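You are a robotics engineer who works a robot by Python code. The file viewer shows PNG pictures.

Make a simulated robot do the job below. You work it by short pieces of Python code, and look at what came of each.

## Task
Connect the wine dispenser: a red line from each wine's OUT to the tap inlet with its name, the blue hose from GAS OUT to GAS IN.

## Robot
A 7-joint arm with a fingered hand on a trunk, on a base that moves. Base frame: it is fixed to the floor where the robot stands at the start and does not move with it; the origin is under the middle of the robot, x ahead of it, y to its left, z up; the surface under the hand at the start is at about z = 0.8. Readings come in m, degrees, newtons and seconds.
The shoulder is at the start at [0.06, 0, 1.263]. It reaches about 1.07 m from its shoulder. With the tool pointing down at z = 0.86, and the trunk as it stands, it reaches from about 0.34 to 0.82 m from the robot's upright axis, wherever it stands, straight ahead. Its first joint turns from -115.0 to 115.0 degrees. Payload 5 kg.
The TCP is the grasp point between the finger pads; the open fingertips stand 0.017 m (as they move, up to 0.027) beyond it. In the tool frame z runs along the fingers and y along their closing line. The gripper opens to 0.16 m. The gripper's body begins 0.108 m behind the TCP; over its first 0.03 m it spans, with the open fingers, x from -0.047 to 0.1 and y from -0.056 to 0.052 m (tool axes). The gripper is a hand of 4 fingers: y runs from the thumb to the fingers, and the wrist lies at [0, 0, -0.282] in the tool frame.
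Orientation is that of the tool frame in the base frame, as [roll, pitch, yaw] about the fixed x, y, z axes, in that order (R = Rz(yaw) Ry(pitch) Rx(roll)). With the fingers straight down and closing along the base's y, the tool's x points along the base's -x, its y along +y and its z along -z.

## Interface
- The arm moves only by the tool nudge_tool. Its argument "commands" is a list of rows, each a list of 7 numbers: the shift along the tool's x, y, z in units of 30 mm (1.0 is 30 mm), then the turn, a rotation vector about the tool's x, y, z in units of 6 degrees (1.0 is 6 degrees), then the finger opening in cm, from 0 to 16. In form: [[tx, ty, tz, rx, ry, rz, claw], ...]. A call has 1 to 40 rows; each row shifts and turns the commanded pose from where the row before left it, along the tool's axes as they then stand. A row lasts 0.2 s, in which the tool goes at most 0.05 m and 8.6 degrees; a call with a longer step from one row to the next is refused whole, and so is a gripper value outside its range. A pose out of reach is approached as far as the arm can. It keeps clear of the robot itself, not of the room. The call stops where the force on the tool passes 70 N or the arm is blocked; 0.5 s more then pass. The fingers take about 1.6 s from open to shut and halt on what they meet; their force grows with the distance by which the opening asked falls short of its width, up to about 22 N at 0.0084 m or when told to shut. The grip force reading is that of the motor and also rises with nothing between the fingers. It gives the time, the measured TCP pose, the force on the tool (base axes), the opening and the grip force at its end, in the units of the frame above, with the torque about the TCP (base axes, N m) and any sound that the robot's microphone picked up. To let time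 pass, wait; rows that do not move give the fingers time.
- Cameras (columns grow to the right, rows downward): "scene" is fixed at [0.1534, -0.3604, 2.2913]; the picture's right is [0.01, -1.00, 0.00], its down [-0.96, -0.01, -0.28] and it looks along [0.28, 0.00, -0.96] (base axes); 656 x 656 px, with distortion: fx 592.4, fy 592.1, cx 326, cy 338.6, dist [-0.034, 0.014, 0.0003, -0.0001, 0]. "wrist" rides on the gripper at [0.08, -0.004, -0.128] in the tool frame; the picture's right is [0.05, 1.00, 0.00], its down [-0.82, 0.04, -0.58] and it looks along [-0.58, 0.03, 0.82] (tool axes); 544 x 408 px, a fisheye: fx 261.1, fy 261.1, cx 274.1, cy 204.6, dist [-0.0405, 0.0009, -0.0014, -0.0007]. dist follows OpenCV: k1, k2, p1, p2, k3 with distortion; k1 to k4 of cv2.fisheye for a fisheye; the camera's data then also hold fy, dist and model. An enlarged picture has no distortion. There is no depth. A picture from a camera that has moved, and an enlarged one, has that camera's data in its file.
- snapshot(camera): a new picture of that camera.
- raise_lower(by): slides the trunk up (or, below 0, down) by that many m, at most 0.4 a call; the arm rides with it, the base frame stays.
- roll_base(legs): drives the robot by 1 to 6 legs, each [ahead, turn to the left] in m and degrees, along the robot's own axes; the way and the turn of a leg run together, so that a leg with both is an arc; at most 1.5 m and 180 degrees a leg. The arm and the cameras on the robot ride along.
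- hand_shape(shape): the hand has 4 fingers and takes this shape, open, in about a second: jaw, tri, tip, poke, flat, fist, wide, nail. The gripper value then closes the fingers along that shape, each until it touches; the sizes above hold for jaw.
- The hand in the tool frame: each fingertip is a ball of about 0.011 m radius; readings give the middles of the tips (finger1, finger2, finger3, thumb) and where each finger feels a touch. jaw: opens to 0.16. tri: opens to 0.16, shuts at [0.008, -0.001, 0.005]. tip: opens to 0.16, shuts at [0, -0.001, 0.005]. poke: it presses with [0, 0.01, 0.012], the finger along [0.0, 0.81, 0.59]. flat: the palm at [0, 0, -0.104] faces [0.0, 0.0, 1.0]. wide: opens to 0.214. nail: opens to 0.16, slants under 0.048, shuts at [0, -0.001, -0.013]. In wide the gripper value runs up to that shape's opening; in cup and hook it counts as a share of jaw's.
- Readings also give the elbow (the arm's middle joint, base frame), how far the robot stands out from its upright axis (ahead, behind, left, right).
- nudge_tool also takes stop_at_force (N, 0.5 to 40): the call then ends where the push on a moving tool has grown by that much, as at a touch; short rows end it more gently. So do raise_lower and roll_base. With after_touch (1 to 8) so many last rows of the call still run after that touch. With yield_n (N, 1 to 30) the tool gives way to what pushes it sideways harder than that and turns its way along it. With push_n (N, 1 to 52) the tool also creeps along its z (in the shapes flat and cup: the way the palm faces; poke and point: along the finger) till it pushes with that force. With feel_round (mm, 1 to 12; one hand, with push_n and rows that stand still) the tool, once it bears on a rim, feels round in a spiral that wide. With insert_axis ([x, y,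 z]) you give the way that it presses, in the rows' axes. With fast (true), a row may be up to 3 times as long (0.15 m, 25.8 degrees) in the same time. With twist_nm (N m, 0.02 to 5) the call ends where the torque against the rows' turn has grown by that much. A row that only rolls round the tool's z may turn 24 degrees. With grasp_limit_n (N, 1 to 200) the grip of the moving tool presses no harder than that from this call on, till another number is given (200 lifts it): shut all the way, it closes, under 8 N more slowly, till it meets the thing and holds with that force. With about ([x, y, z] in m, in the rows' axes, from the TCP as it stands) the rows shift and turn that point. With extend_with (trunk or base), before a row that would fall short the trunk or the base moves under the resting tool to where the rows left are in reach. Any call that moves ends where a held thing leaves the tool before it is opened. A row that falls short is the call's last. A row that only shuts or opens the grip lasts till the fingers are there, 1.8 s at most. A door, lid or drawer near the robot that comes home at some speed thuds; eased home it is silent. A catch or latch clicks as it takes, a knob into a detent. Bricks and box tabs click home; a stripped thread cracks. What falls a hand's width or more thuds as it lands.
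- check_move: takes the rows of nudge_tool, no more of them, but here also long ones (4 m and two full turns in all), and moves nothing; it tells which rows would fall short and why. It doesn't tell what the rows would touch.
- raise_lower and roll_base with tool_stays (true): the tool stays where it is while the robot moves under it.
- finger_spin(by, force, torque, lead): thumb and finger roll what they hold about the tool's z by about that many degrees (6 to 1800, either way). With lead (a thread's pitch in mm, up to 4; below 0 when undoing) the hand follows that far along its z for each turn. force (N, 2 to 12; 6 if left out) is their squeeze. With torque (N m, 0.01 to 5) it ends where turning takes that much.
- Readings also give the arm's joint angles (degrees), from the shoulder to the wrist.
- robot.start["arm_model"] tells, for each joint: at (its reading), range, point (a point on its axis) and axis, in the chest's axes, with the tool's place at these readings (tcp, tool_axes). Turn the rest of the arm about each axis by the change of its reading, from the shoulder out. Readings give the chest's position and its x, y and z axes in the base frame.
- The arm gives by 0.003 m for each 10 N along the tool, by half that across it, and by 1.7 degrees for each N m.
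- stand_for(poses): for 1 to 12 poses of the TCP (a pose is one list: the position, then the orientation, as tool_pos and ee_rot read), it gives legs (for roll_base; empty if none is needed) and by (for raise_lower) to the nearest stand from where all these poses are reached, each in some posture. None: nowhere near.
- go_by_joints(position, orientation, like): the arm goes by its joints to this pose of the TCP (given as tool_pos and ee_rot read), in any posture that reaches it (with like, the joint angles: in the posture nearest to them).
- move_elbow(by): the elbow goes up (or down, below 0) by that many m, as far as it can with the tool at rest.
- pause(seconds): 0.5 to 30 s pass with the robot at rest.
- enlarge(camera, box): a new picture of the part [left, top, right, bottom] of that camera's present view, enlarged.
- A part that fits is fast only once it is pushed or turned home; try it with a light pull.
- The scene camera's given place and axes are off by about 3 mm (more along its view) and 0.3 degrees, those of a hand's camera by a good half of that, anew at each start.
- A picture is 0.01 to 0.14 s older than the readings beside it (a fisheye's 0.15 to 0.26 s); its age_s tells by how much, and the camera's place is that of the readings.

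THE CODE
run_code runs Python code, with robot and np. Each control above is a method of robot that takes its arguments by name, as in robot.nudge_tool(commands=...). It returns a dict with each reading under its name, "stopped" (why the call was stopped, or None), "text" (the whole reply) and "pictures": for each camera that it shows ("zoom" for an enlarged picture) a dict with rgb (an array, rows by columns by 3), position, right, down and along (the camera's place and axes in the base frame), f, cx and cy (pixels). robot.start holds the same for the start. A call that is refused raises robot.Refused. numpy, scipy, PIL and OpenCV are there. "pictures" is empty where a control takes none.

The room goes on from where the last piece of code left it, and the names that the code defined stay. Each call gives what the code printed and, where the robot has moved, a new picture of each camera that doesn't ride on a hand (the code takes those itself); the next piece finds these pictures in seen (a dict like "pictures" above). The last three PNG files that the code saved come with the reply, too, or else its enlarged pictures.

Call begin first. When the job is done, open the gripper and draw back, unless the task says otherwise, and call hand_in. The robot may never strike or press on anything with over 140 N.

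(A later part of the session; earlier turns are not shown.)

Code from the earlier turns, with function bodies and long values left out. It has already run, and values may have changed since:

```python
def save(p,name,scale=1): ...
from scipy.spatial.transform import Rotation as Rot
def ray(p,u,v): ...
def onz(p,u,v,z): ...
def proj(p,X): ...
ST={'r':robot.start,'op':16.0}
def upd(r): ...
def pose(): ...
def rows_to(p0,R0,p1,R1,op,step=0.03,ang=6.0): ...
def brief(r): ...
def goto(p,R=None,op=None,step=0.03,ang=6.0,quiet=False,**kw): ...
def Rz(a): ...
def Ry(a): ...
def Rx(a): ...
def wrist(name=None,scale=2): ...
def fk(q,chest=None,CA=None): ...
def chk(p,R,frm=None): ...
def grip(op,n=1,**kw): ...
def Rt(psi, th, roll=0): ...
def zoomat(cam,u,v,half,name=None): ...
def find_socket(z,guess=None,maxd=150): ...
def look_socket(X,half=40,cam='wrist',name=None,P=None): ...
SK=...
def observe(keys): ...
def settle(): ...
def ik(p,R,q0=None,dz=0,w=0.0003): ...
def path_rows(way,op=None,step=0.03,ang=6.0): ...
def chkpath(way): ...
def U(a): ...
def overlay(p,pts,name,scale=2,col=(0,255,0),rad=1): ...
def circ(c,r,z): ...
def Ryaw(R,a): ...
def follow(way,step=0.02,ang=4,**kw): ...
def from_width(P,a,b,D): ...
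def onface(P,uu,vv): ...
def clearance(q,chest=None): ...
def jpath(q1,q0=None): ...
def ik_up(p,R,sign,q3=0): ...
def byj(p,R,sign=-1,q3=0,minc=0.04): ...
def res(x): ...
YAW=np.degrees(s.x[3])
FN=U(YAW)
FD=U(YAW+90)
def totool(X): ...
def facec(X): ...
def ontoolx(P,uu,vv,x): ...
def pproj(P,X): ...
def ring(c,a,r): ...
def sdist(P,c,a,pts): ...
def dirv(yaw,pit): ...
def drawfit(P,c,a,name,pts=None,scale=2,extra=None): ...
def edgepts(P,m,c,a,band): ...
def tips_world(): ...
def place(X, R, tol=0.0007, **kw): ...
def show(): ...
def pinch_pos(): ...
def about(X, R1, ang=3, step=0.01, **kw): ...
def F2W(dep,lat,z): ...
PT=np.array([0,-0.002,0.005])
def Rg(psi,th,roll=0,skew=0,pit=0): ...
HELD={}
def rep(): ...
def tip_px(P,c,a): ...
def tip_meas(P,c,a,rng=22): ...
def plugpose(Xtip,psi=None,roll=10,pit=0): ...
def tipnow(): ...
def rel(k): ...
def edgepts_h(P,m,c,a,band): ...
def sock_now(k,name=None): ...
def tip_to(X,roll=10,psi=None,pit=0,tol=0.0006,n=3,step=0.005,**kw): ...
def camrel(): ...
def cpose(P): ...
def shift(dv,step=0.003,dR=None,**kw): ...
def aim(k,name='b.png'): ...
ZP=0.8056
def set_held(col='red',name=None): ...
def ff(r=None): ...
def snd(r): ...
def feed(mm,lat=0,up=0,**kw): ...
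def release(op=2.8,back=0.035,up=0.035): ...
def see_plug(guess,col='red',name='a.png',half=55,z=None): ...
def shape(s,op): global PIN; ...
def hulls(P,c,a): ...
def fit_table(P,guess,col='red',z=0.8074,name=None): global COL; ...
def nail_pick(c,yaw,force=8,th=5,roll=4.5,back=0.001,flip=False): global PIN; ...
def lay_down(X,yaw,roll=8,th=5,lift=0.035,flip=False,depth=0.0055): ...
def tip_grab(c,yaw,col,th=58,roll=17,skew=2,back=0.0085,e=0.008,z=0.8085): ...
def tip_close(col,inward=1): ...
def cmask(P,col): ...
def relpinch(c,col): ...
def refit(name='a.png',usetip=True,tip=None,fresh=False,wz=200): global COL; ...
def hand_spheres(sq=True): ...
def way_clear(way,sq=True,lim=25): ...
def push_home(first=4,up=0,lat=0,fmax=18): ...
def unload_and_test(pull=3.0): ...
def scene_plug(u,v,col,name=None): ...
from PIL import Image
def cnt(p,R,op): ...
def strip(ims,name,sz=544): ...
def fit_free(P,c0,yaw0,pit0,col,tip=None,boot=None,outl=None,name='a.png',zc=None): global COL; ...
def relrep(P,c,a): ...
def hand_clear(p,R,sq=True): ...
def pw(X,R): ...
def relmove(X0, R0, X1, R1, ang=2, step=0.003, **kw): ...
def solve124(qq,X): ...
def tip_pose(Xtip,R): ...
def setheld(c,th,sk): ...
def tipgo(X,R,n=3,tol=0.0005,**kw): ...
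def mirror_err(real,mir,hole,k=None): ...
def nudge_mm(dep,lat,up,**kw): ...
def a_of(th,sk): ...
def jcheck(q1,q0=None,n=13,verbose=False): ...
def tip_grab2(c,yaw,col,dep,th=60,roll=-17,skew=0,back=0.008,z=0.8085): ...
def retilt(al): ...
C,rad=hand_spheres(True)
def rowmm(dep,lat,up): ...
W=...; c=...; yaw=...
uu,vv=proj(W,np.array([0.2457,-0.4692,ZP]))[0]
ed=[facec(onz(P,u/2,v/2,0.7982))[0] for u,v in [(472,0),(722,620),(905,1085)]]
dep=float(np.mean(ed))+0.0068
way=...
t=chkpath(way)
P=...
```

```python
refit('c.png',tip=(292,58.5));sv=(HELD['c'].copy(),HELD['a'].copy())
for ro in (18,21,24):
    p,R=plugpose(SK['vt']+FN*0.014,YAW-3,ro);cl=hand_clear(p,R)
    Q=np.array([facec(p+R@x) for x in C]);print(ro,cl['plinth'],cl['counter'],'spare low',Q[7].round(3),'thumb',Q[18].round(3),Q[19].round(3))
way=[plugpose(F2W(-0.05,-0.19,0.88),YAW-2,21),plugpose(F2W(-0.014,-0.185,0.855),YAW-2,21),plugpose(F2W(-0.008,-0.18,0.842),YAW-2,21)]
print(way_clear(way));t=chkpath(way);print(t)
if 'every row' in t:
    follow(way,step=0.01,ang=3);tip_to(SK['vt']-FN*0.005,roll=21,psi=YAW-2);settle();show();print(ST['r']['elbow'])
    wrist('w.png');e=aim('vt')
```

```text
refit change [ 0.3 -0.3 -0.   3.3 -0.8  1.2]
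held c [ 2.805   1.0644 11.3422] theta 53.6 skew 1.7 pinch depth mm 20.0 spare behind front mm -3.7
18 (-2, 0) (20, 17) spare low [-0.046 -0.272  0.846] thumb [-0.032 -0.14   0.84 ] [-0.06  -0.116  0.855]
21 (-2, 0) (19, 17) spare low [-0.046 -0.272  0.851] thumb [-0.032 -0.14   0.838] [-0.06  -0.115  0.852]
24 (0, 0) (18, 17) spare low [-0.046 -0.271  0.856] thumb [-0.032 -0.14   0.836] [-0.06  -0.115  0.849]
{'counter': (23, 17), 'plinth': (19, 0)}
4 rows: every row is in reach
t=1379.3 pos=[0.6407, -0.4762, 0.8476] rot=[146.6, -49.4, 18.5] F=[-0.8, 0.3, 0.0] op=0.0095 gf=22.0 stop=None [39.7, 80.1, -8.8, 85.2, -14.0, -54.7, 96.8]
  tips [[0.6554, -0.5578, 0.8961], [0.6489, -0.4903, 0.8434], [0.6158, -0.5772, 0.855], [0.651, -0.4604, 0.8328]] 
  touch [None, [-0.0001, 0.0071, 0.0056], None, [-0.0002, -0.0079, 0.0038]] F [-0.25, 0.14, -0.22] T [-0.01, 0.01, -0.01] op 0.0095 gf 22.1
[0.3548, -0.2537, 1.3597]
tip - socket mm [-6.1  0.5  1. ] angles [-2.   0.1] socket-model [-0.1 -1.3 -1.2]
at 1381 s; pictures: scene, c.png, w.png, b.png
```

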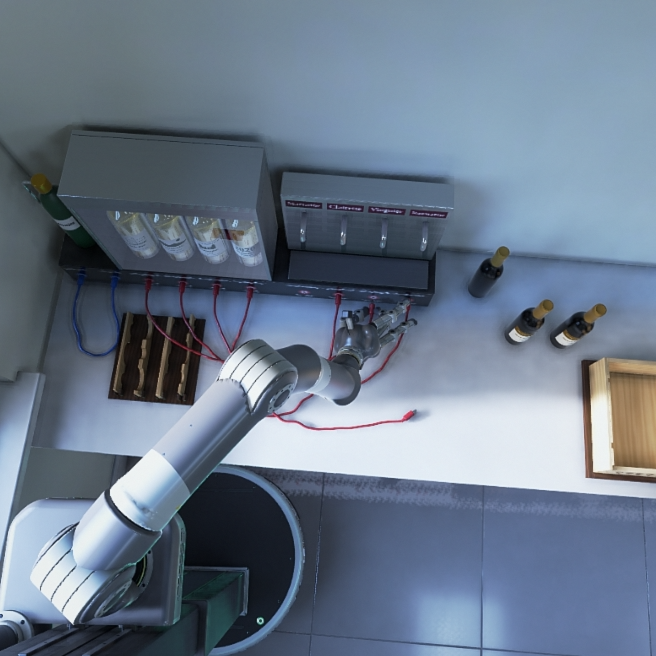

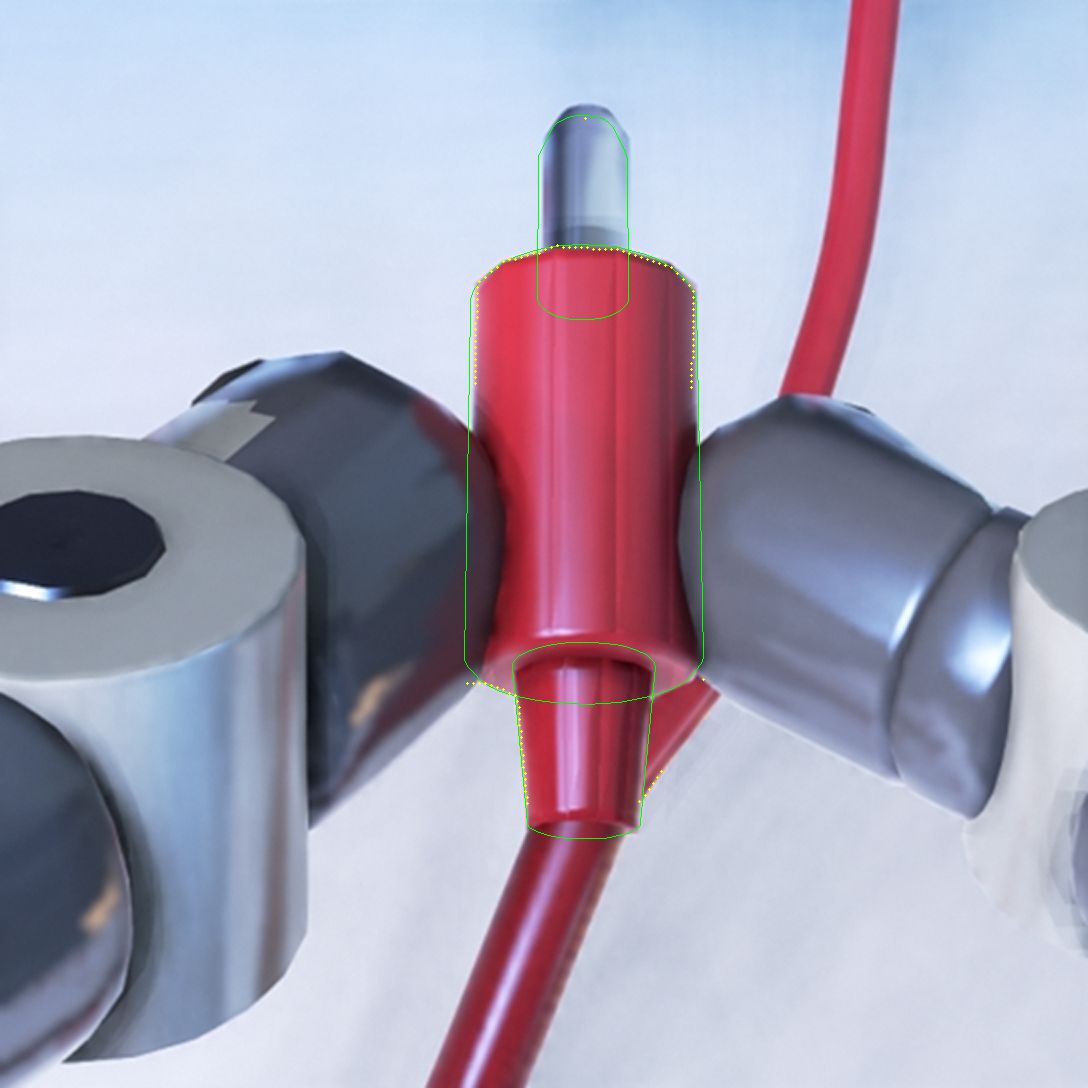

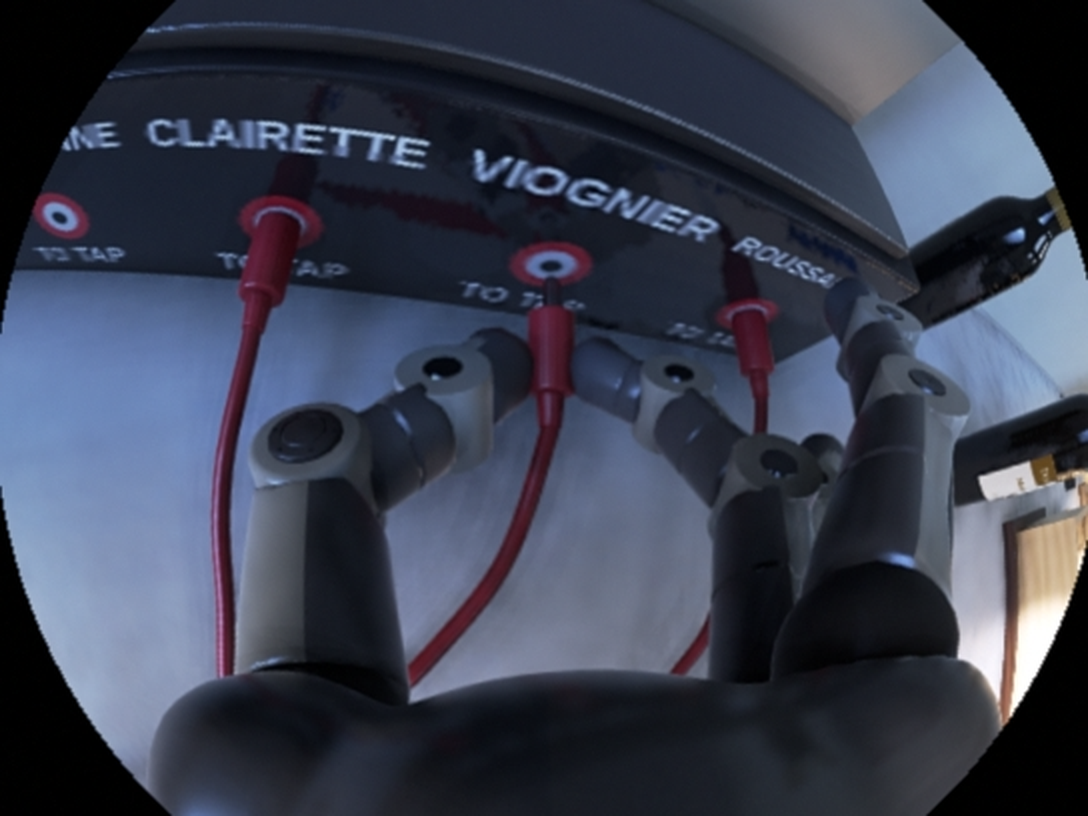

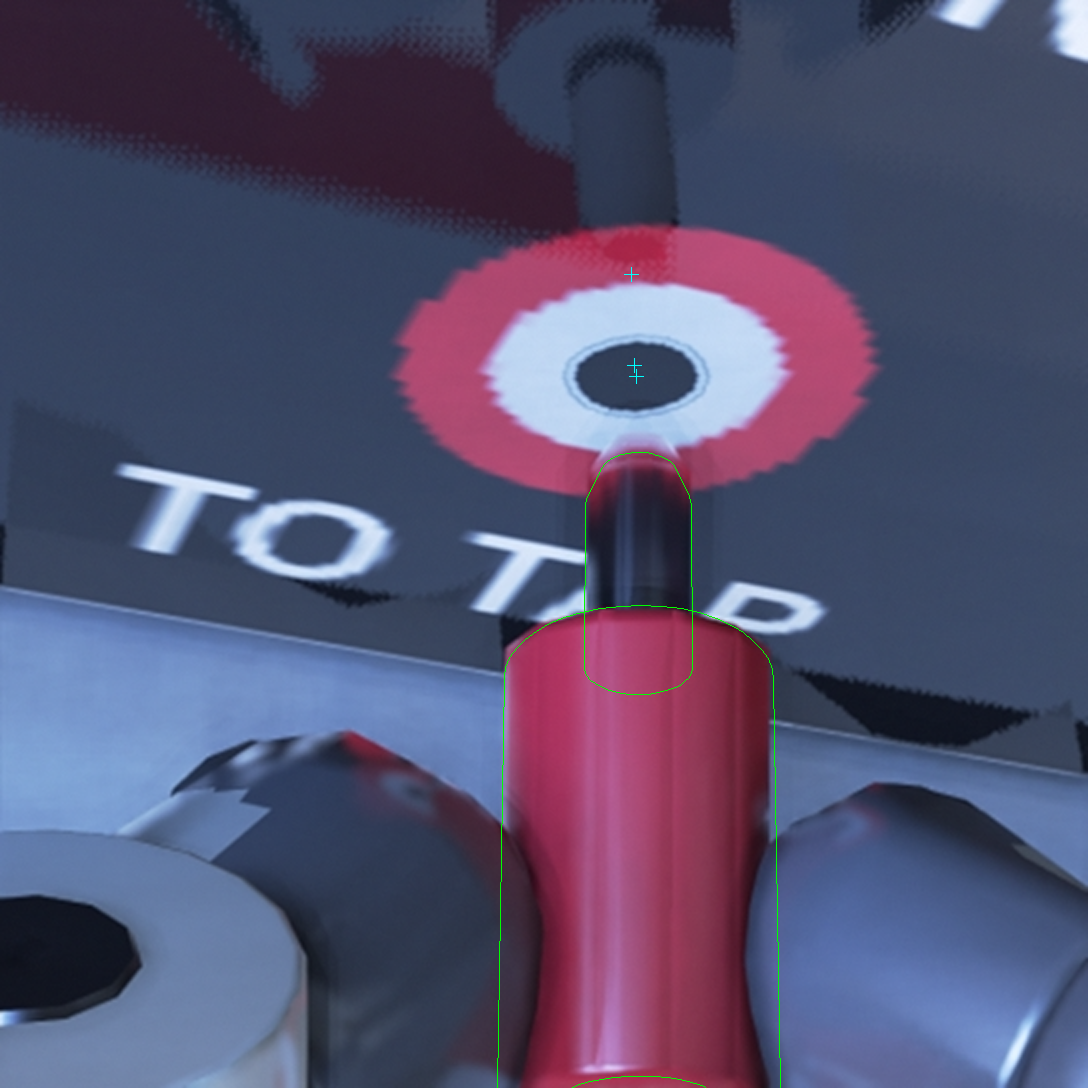

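```python
em=mirror_err((640,437),(631,262),(636,376))
P=zoomat('wrist',272,185,55);P2=zoomat('wrist',268,150,45);o,d=ray(P2,320,217.5);tp=pproj(P,o+d*0.16)[0]
refit('c.png',tip=tp)
nudge_mm(2.0,-em[1]*0.9,-em[2]*0.85)
e=aim('vt')
```

```text
tip - hole (depth, lat, up) mm [-5.8  1.1  2.5]
refit change [-0.2 -0.2 -0.   4.7  0.6  1.5]
held c [ 3.0589  0.9032 10.8999] theta 48.9 skew 1.1 pinch depth mm 19.2 spare behind front mm -7.0
F [ 0.  -0.3 -0. ] op 0.0095 gf 21.7 touch [1, 3] [] 
tip - socket mm [-4.9  1.1  1.7] angles [-0.8  4.7] socket-model [-0.1 -1.3 -1.4]
at 1383 s; pictures: scene, c.png, b.png
```

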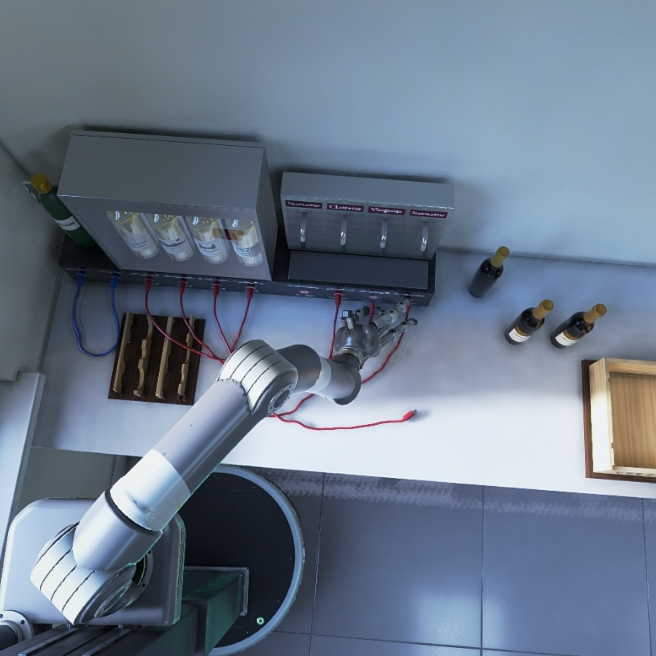

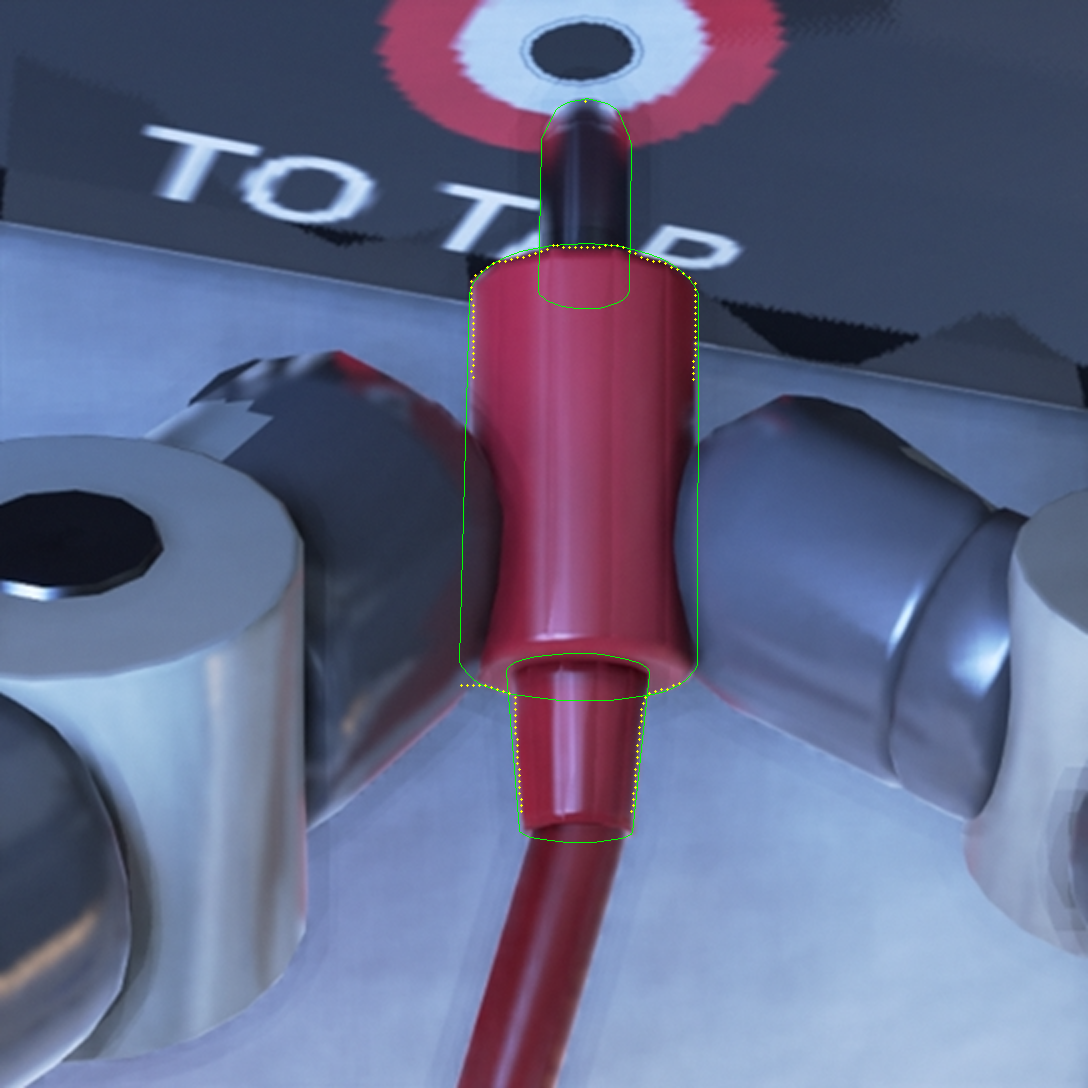

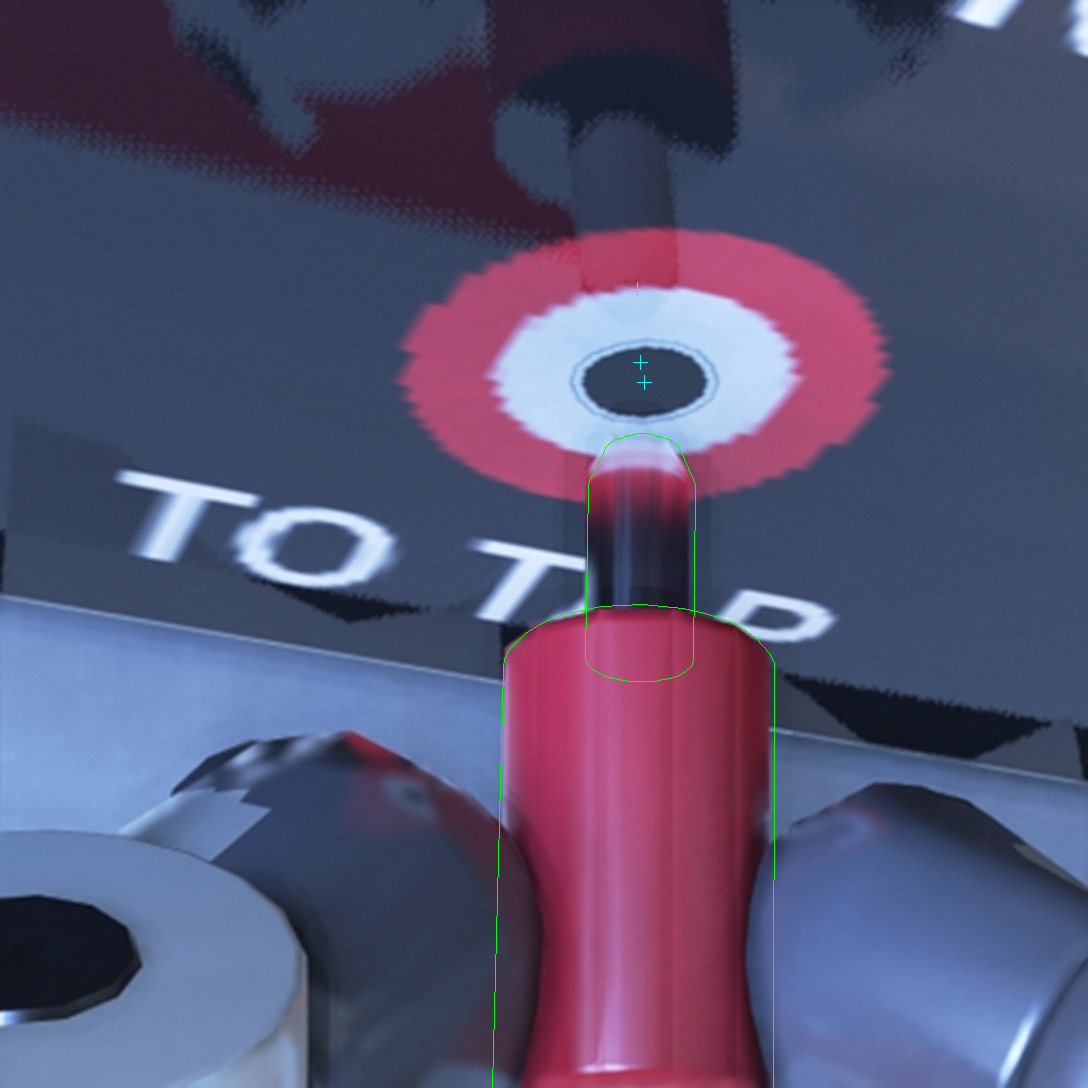

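```python
em=mirror_err((641,437),(632,325),(644,382))
feed(3,lat=-em[1]*0.9,up=-em[2]*0.7);feed(3);feed(2);feed(2)
z=zoomat('wrist',270,170,55);save(z,'a.png',2)
p,R=pose();X0=p+R@PT;print(facec(X0))
for al in (0,6,10):
  for dy in (0,-2,-4):
        R1=Rz(dy)@R@Rot.from_rotvec([0,np.radians(al),0]).as_matrix();cl=hand_clear(X0-R1@PT,R1)
        print(al,dy,cl['plinth'],facec(X0+R1@(C[7]-PT)).round(3),facec(X0+R1@(C[0]-PT)).round(3))
```

```text
tip - hole (depth, lat, up) mm [-3.7  0.5 -0. ]
tip [-0.9 -2.   2. ] F [-0.5  0.  -0.5] op 0.0095 touch [1, 3] [] 
tip [ 1.  -1.7  2. ] F [-0.1  0.2 -0.3] op 0.0095 touch [1, 3] [] 
tip [ 2.3 -1.2  1.2] F [-1.1  0.4 -0.8] op 0.0095 touch [1, 3] [] 
tip [ 3.  -1.3  1. ] F [-2.6  0.4 -0.7] op 0.0096 touch [1, 3] [] 
[-0.0283 -0.1766  0.8368]
0 0 (6, 0) [-0.053 -0.274  0.849] [-0.017 -0.259  0.895]
0 -2 (9, 0) [-0.056 -0.273  0.849] [-0.02  -0.26   0.895]
0 -4 (12, 0) [-0.06  -0.272  0.849] [-0.023 -0.26   0.895]
6 0 (9, 0) [-0.05  -0.275  0.848] [-0.02  -0.258  0.896]
6 -2 (11, 0) [-0.054 -0.274  0.848] [-0.022 -0.259  0.896]
6 -4 (14, 17) [-0.057 -0.273  0.848] [-0.025 -0.259  0.896]
10 0 (10, 0) [-0.049 -0.276  0.847] [-0.021 -0.258  0.897]
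10 -2 (13, 0) [-0.052 -0.275  0.847] [-0.024 -0.258  0.897]
10 -4 (14, 17) [-0.055 -0.274  0.847] [-0.027 -0.258  0.897]
at 1387 s; pictures: scene, a.png
```

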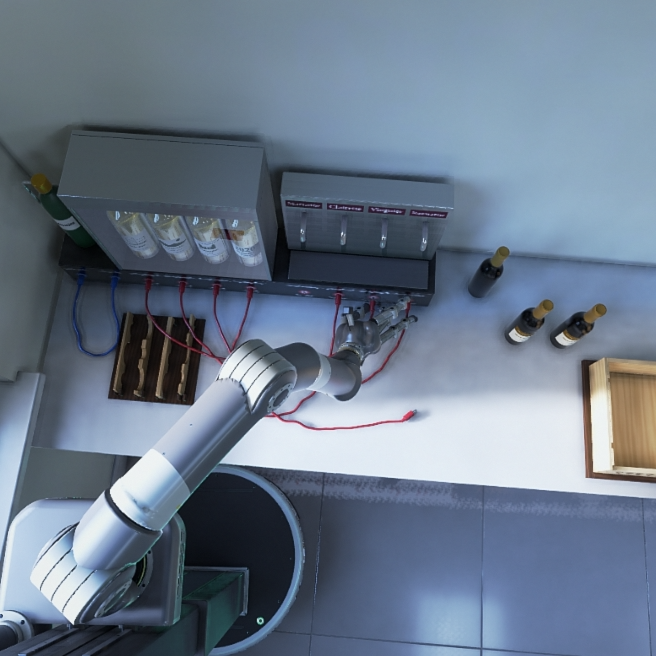

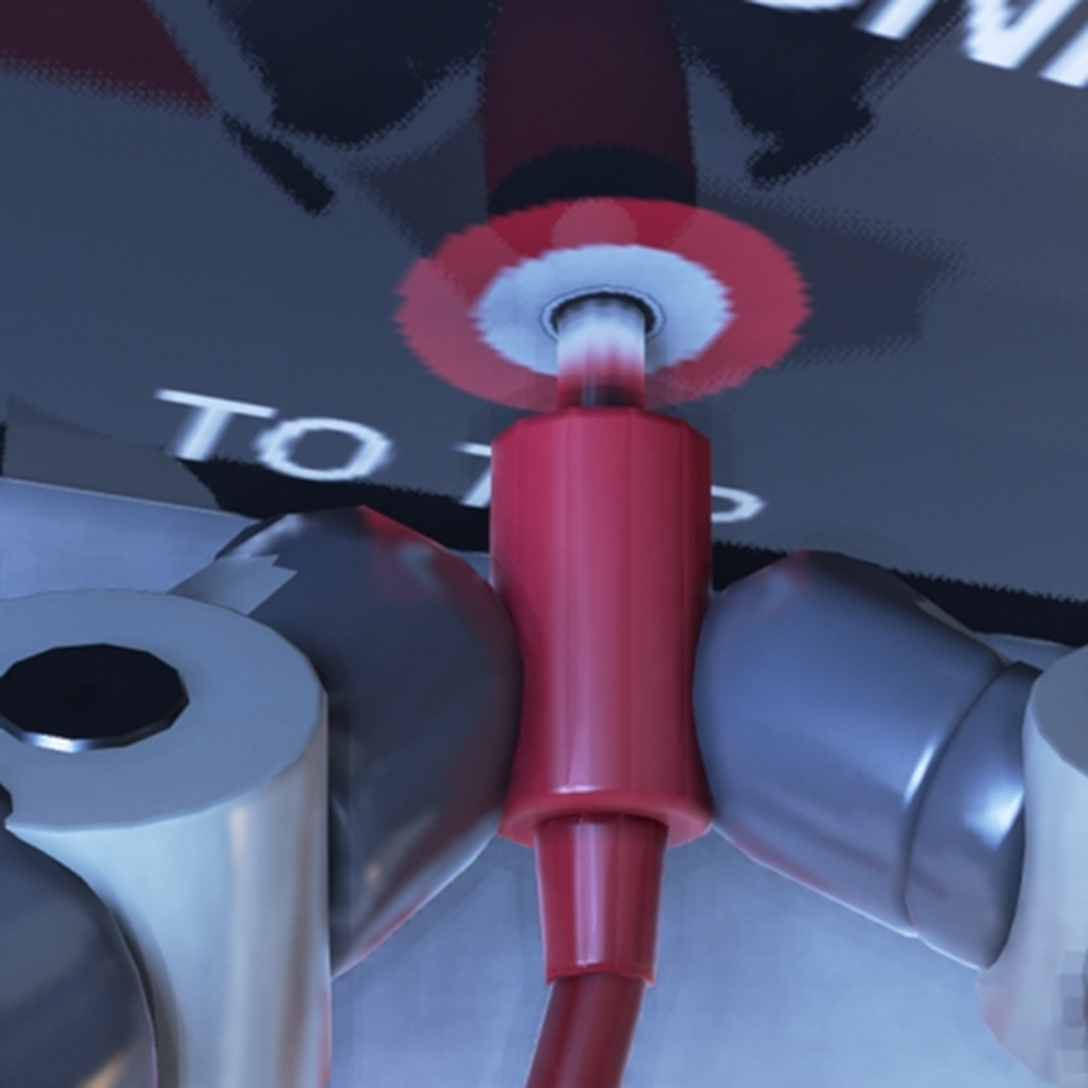

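```python
R1=Rz(-3)@R@Rot.from_rotvec([0,np.radians(6),0]).as_matrix();Q=R.T@R1
relmove(X0,R,X0+[0,0,0.0012]+FN*0.001,R1,ang=2)
HELD['c']=PT+Q.T@(HELD['c']-PT);HELD['a']=Q.T@HELD['a'];print(ff())
f=ff()
nudge_mm(0.3,float(np.clip(f[1]*0.4,-1,1)),float(np.clip(f[2]*0.2,-1,1)))
ok=push_home(first=2,fmax=22);print(ok);show()
```

```text
pinch [-0.0275 -0.1764  0.8366] None
  tips [[0.6595, -0.5582, 0.8963], [0.659, -0.4917, 0.8419], [0.6232, -0.5777, 0.8523], [0.6626, -0.4621, 0.8311]] 
  touch [None, [-0.0002, 0.0068, 0.0054], None, [0.0001, -0.0082, 0.004]] F [-3.49, 2.47, -3.38] T [0.02, 0.11, 0.08] op 0.0096 gf 22.7
[-3.6  2.2 -3.4]
F [-3.8  0.6 -2.7] op 0.0096 gf 22.2 touch [1, 3] [] 
tip [ 4.6 -0.6 -0.3] F [-7.   0.4 -2.1] op 0.0096 touch [1, 3] [] 
tip [ 4.8 -0.3  0.2] F [-8.4  0.5 -1.6] op 0.01 touch [1, 3] [] 
tip [ 7.6 -1.2  0.1] F [-9.8  0.5 -0.5] op 0.0101 touch [1, 3] [] 
tip [ 7.7 -1.3 -0.1] F [-13.2   1.6  -0.5] op 0.0103 touch [1, 3] [] 
tip [ 7.2 -0.3 -0.9] F [-16.3   2.8   0.8] op 0.0105 touch [1, 3] [] 
tip [ 8.6 -0.4 -0.5] F [-19.5   3.3  -0.7] op 0.0112 touch [1, 3] [] 
tip [ 8.9 -0.5 -0.6] F [-21.4   2.9  -0.4] op 0.0112 touch [1, 3] [] 
tip [ 8.4 -1.4 -0.5] F [-24.8   3.2   0.3] op 0.0119 touch [1, 3] [] 
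STOP
False
  tips [[0.6639, -0.5598, 0.8946], [0.663, -0.4939, 0.8416], [0.6273, -0.5789, 0.8507], [0.6656, -0.4643, 0.831]] 
  touch [None, [0.0005, 0.0079, 0.0055], None, [-0.0001, -0.008, 0.0035]] F [-24.51, 4.85, 0.33] T [-0.01, 0.05, -0.02] op 0.0119 gf 22.3
at 1396 s; pictures: scene, a.png
```

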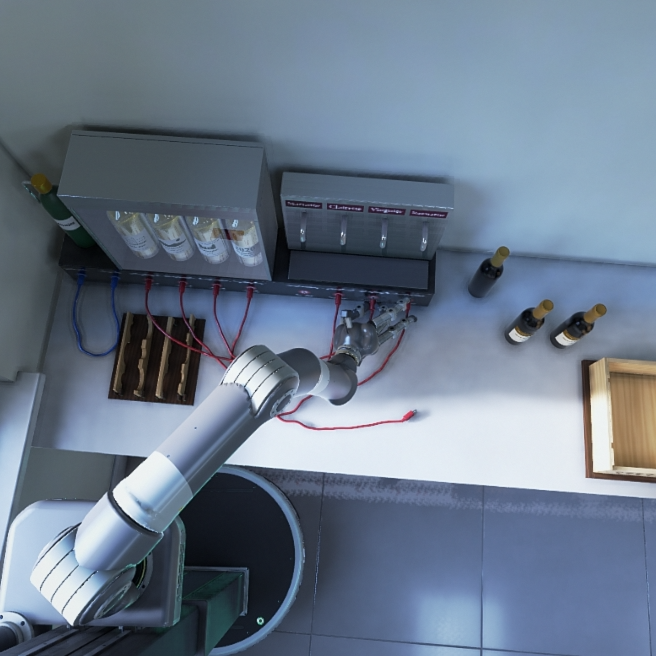

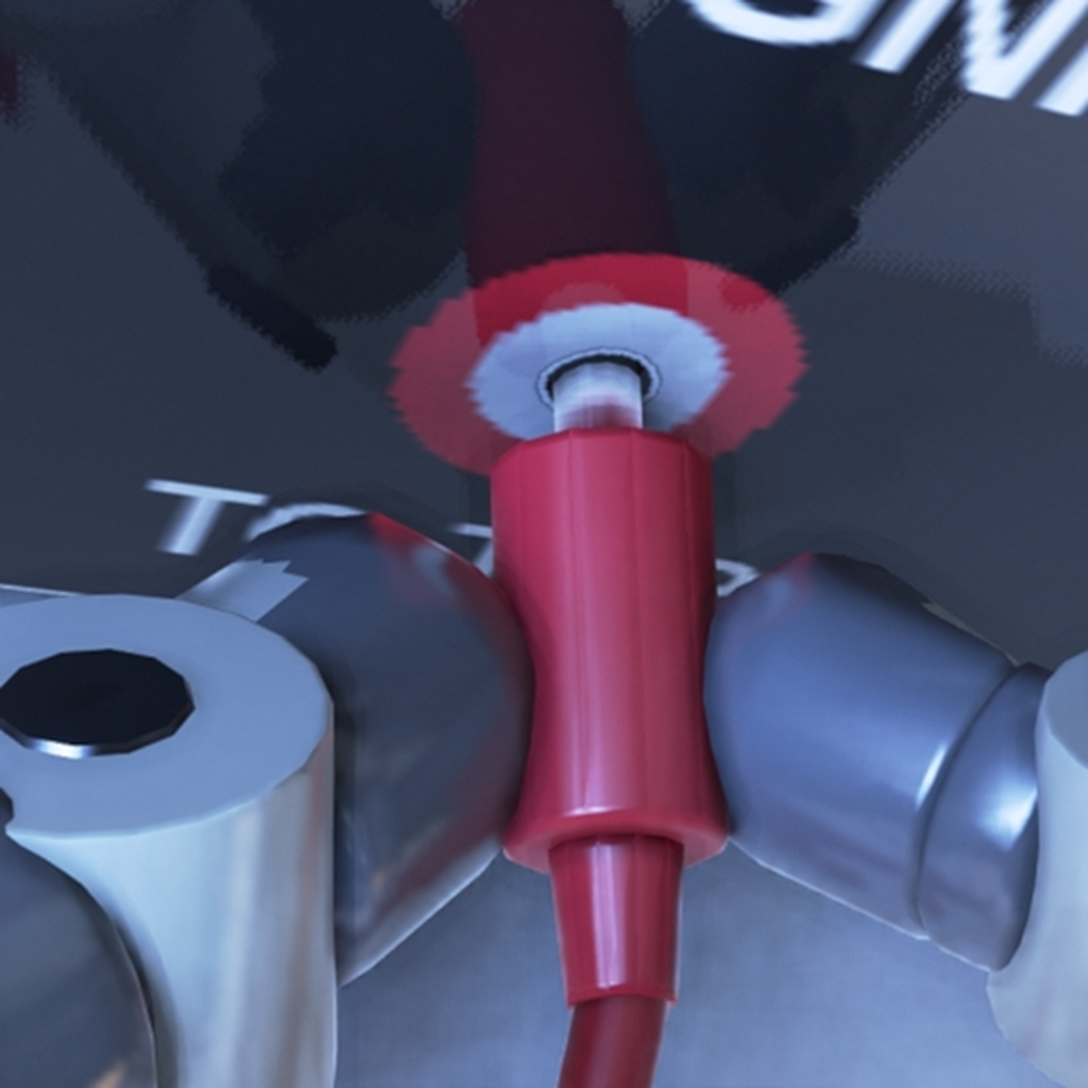

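```python
for i in range(6):
    f=-ff()[0]
    if f<4: break
    feed(-min(3,(f-2)*0.45))
z=zoomat('wrist',268,165,60);save(z,'a.png',2)
p,R=pose();print(facec(p+R@PT),ff())
```

```text
tip [ 8.  -0.4 -0.5] F [-20.3   1.9  -0.3] op 0.0119 touch [1, 3] [] 
tip [ 9.5 -1.9  0.4] F [-15.4   2.9  -1.4] op 0.0118 touch [1, 3] [] 
tip [ 8.1 -1.6  0.3] F [-9.8  1.2 -1.3] op 0.0117 touch [1, 3] [] 
tip [ 7.8 -1.2  0.5] F [-4.8  0.8 -1.9] op 0.0117 touch [1, 3] [] 
tip [ 7.7 -1.2  0.8] F [-3.3  1.  -2.3] op 0.0116 touch [1, 3] [] 
[-0.023  -0.1759  0.8388] [-3.3  1.  -2.3]
at 1401 s; pictures: scene, a.png
```

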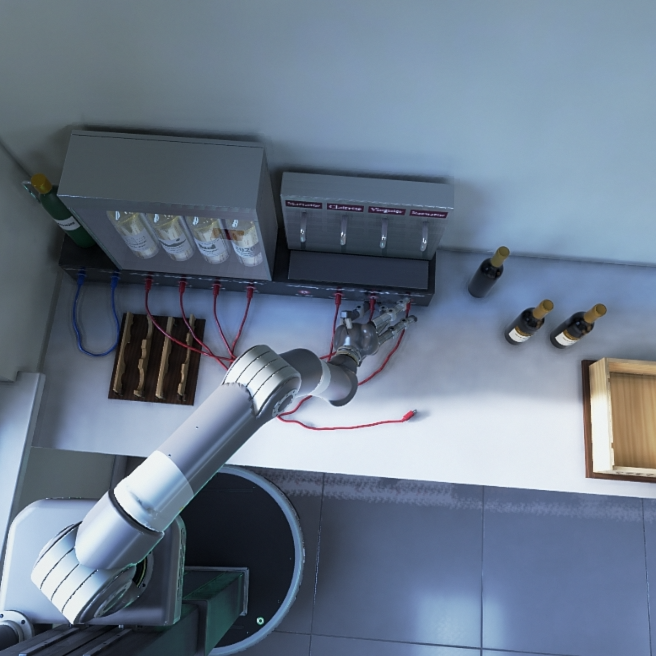

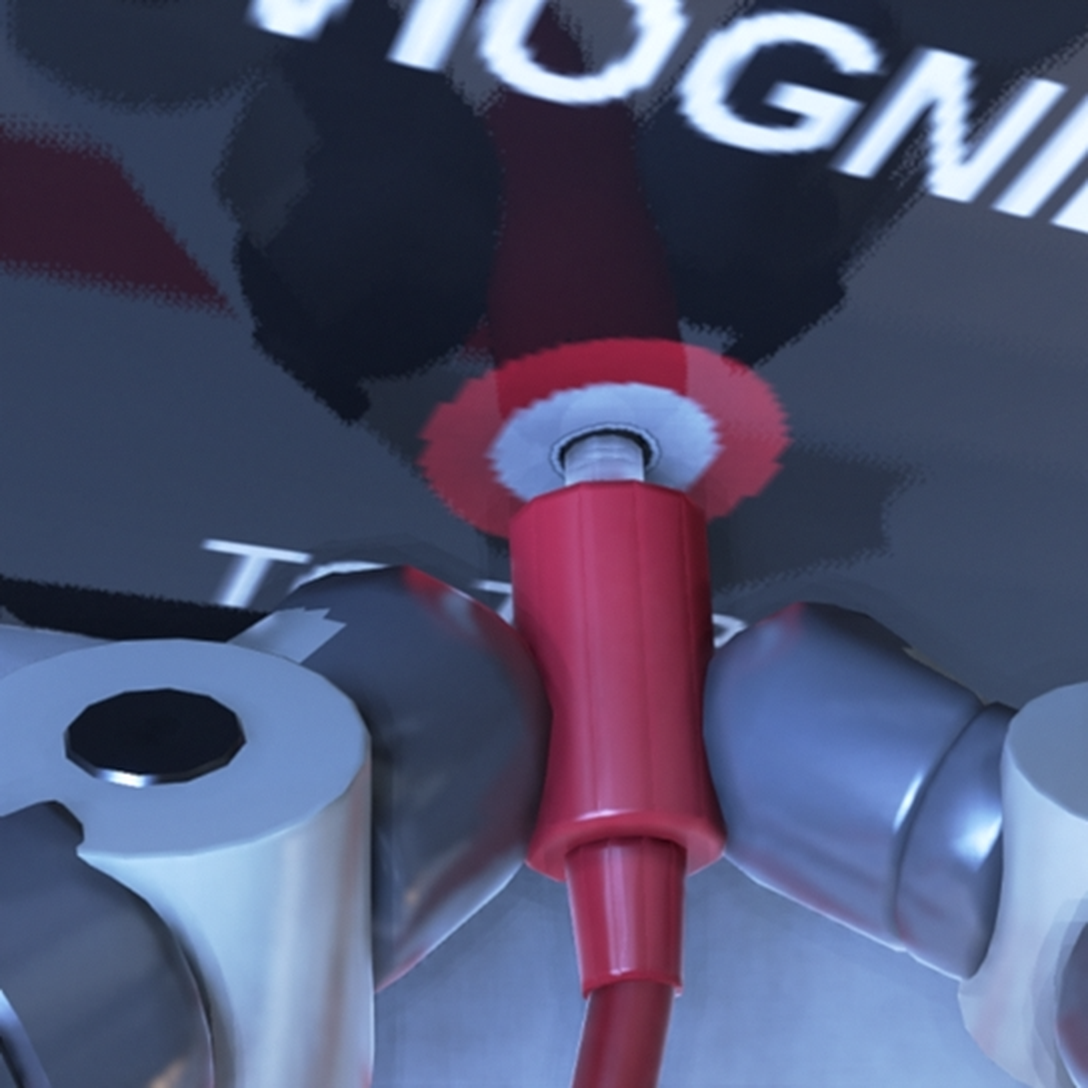

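```python
def axis_view(k,hole,name='a.png',box=(268,165,60)):
    P=zoomat('wrist',*box);o,d=ray(P,hole[0]/2,hole[1]/2);H=o+d*((SK[k]-o)@FN)/(d@FN)
    pts=np.array([H-FN*t for t in (0,0.006,0.019,0.032,0.041,-0.006,-0.019,-0.032,-0.041)]);uv=pproj(P,pts)*2
    im=np.array(Image.fromarray(P['rgb']).resize((1088,1088),Image.LANCZOS))
    import cv2
    for u,v in uv: cv2.drawMarker(im,(int(u),int(v)),(0,255,0),cv2.MARKER_CROSS,24,1)
    Image.fromarray(im).save(name);print(uv.round(0).tolist(),facec(H));return P,H
P,H=axis_view('vt',(606,455))
p,R=cpose(P);X=p+R@PT;print('pinch-axis',((X-H)@FD*1000).round(1),((X-H)[2]*1000).round(1))
```

```text
[[606.0, 455.0], [613.0, 523.0], [629.0, 677.0], [646.0, 841.0], [658.0, 960.0], [599.0, 389.0], [585.0, 251.0], [571.0, 121.0], [562.0, 36.0]] [-0.     -0.1818  0.8377]
pinch-axis 4.7 -0.8
at 1401 s; pictures: a.png
```

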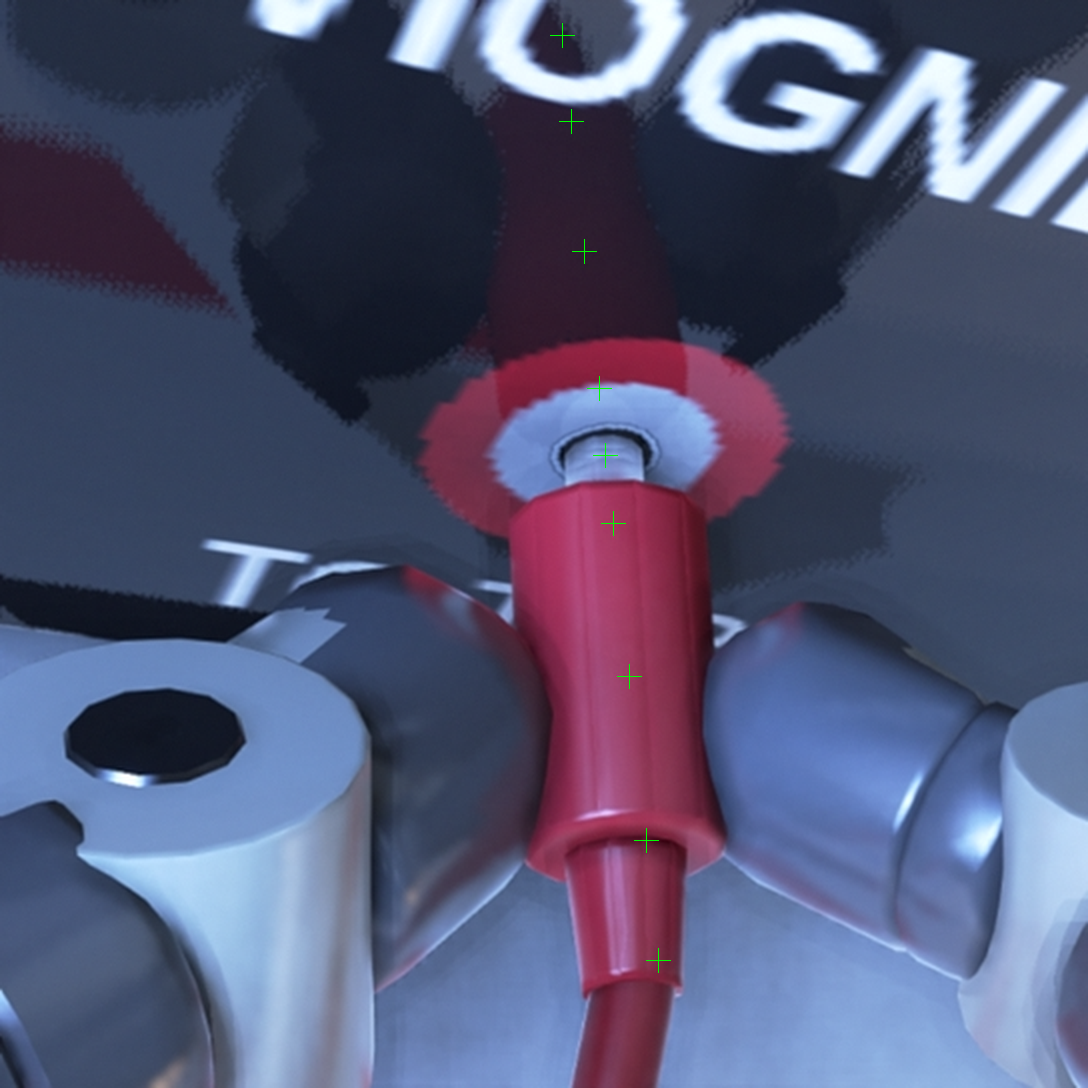

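```python
upd(robot.nudge_tool(commands=[[0]*7]*3,grasp_limit_n=3));print(ff(),ST['r']['gripper_force'])
p,R=pose();X0=p+R@PT;R1=Rz(1.5)@R
relmove(X0,R,X0-FD*0.0013+[0,0,0.0008]-FN*0.0008,R1,ang=2)
upd(robot.nudge_tool(commands=[[0]*7]*3,grasp_limit_n=200));print(ff(),ST['r']['gripper_force'],ST['r']['wrist_torque'])
P,H=axis_view('vt',(606,455));p,R=pose();print(hand_clear(p,R)['plinth'])
```

```text
[-4.1  0.9 -1.7] 3.2
pinch [-0.0227 -0.1771  0.8381] None
  tips [[0.6579, -0.5715, 0.907], [0.6631, -0.4952, 0.8442], [0.6241, -0.5858, 0.8585], [0.6673, -0.4626, 0.8331]] 
  touch [None, [0.0002, 0.0063, 0.006], None, [-0.0004, -0.008, 0.0048]] F [-2.57, 1.78, 0.2] T [-0.01, 0.03, 0.06] op 0.01 gf 3.1
[-1.2  1.8 -0.7] 22.0 [-0.01, 0.01, 0.01]
[[606.0, 455.0], [611.0, 523.0], [623.0, 676.0], [635.0, 840.0], [644.0, 959.0], [601.0, 389.0], [591.0, 252.0], [582.0, 124.0], [575.0, 38.0]] [ 0.     -0.1823  0.8391]
(5, 0)
at 1405 s; pictures: scene, a.png
```

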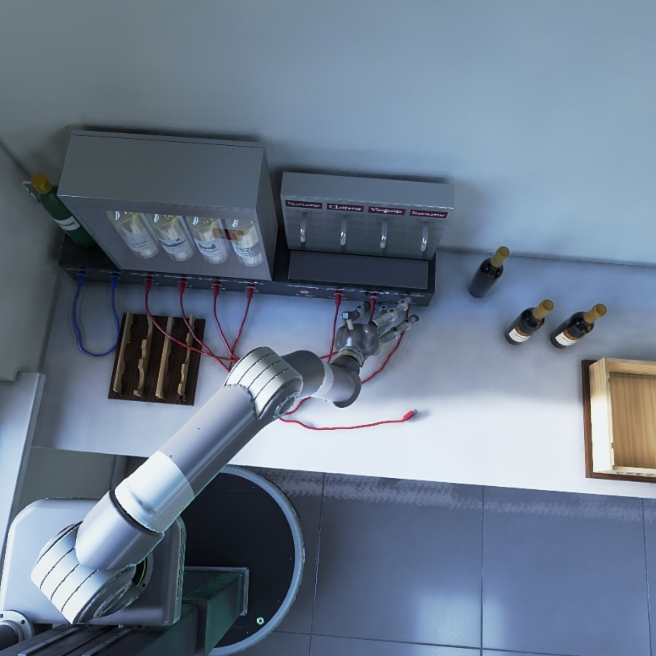

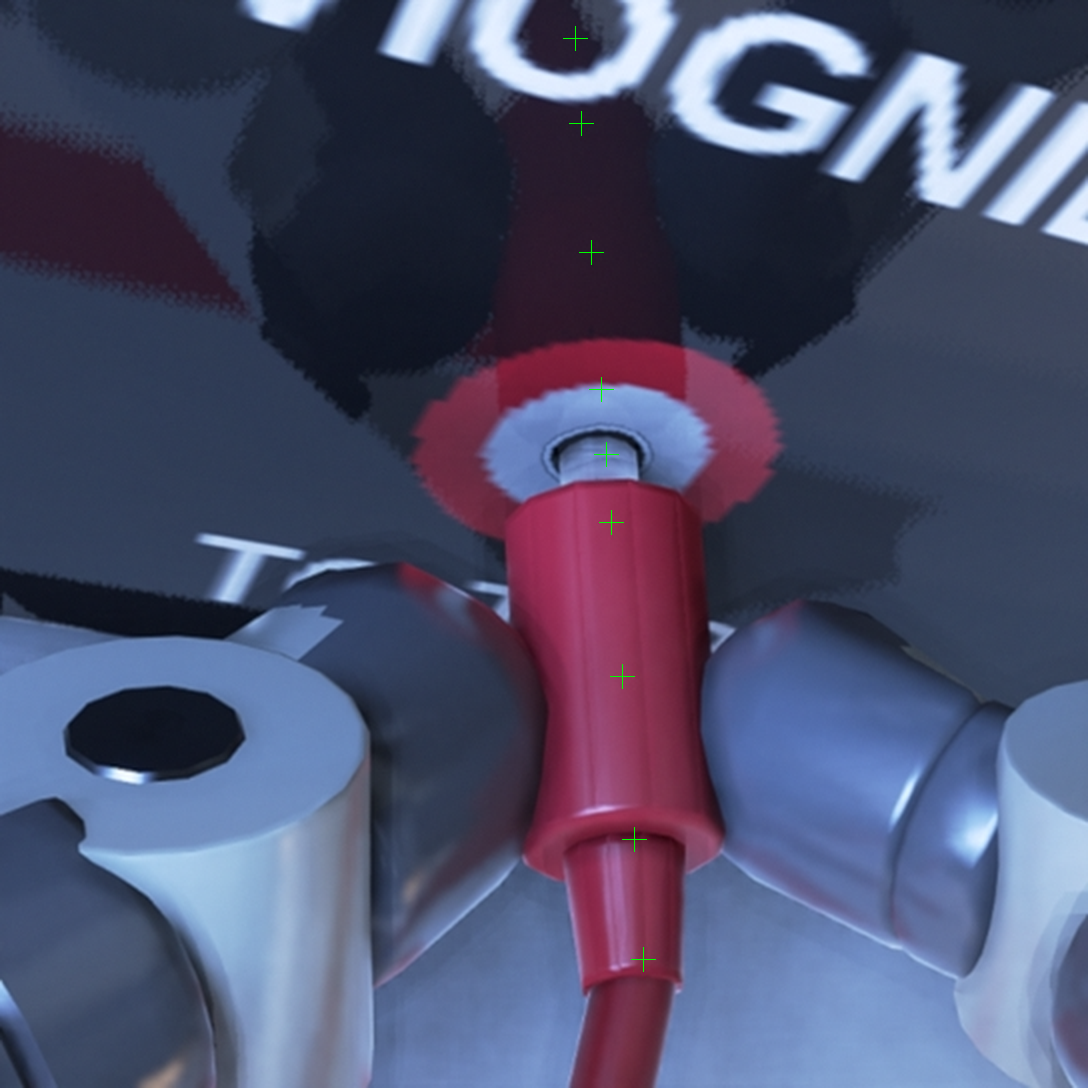

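```python
ok=push_home(first=3,lat=0.5,fmax=21);print(ok);show()
```

```text
tip [ 7.5 -0.6  2.8] F [-5.4  2.6 -0.8] op 0.01 touch [1, 3] [] 
tip [ 7.6 -1.6  1.4] F [-8.7  3.1 -0.3] op 0.0101 touch [1, 3] [] 
tip [ 7.8 -1.6  1.2] F [-10.6   3.4   0.3] op 0.0103 touch [1, 3] [] 
tip [10.  -0.8  2.8] F [-14.1   3.1  -0.3] op 0.0104 touch [1, 3] [] 
tip [ 9.5 -0.9  0.2] F [-17.6   4.2   0.7] op 0.0107 touch [1, 3] [] 
tip [ 9.6 -1.6  1.1] F [-20.9   4.4   0.8] op 0.0111 touch [1, 3] [] 
tip [10.9 -0.8  0.6] F [-23.8   5.    1.9] op 0.0114 touch [1, 3] [] 
STOP
False
  tips [[0.6696, -0.5596, 0.8964], [0.6671, -0.4946, 0.8435], [0.6352, -0.5734, 0.8482], [0.6691, -0.4644, 0.833]] 
  touch [None, [-0.0005, 0.0076, 0.005], None, [-0.0003, -0.0071, 0.0036]] F [-23.38, 6.55, 1.93] T [-0.01, 0.05, -0.07] op 0.0114 gf 22.3
at 1411 s; pictures: scene, a.png
```

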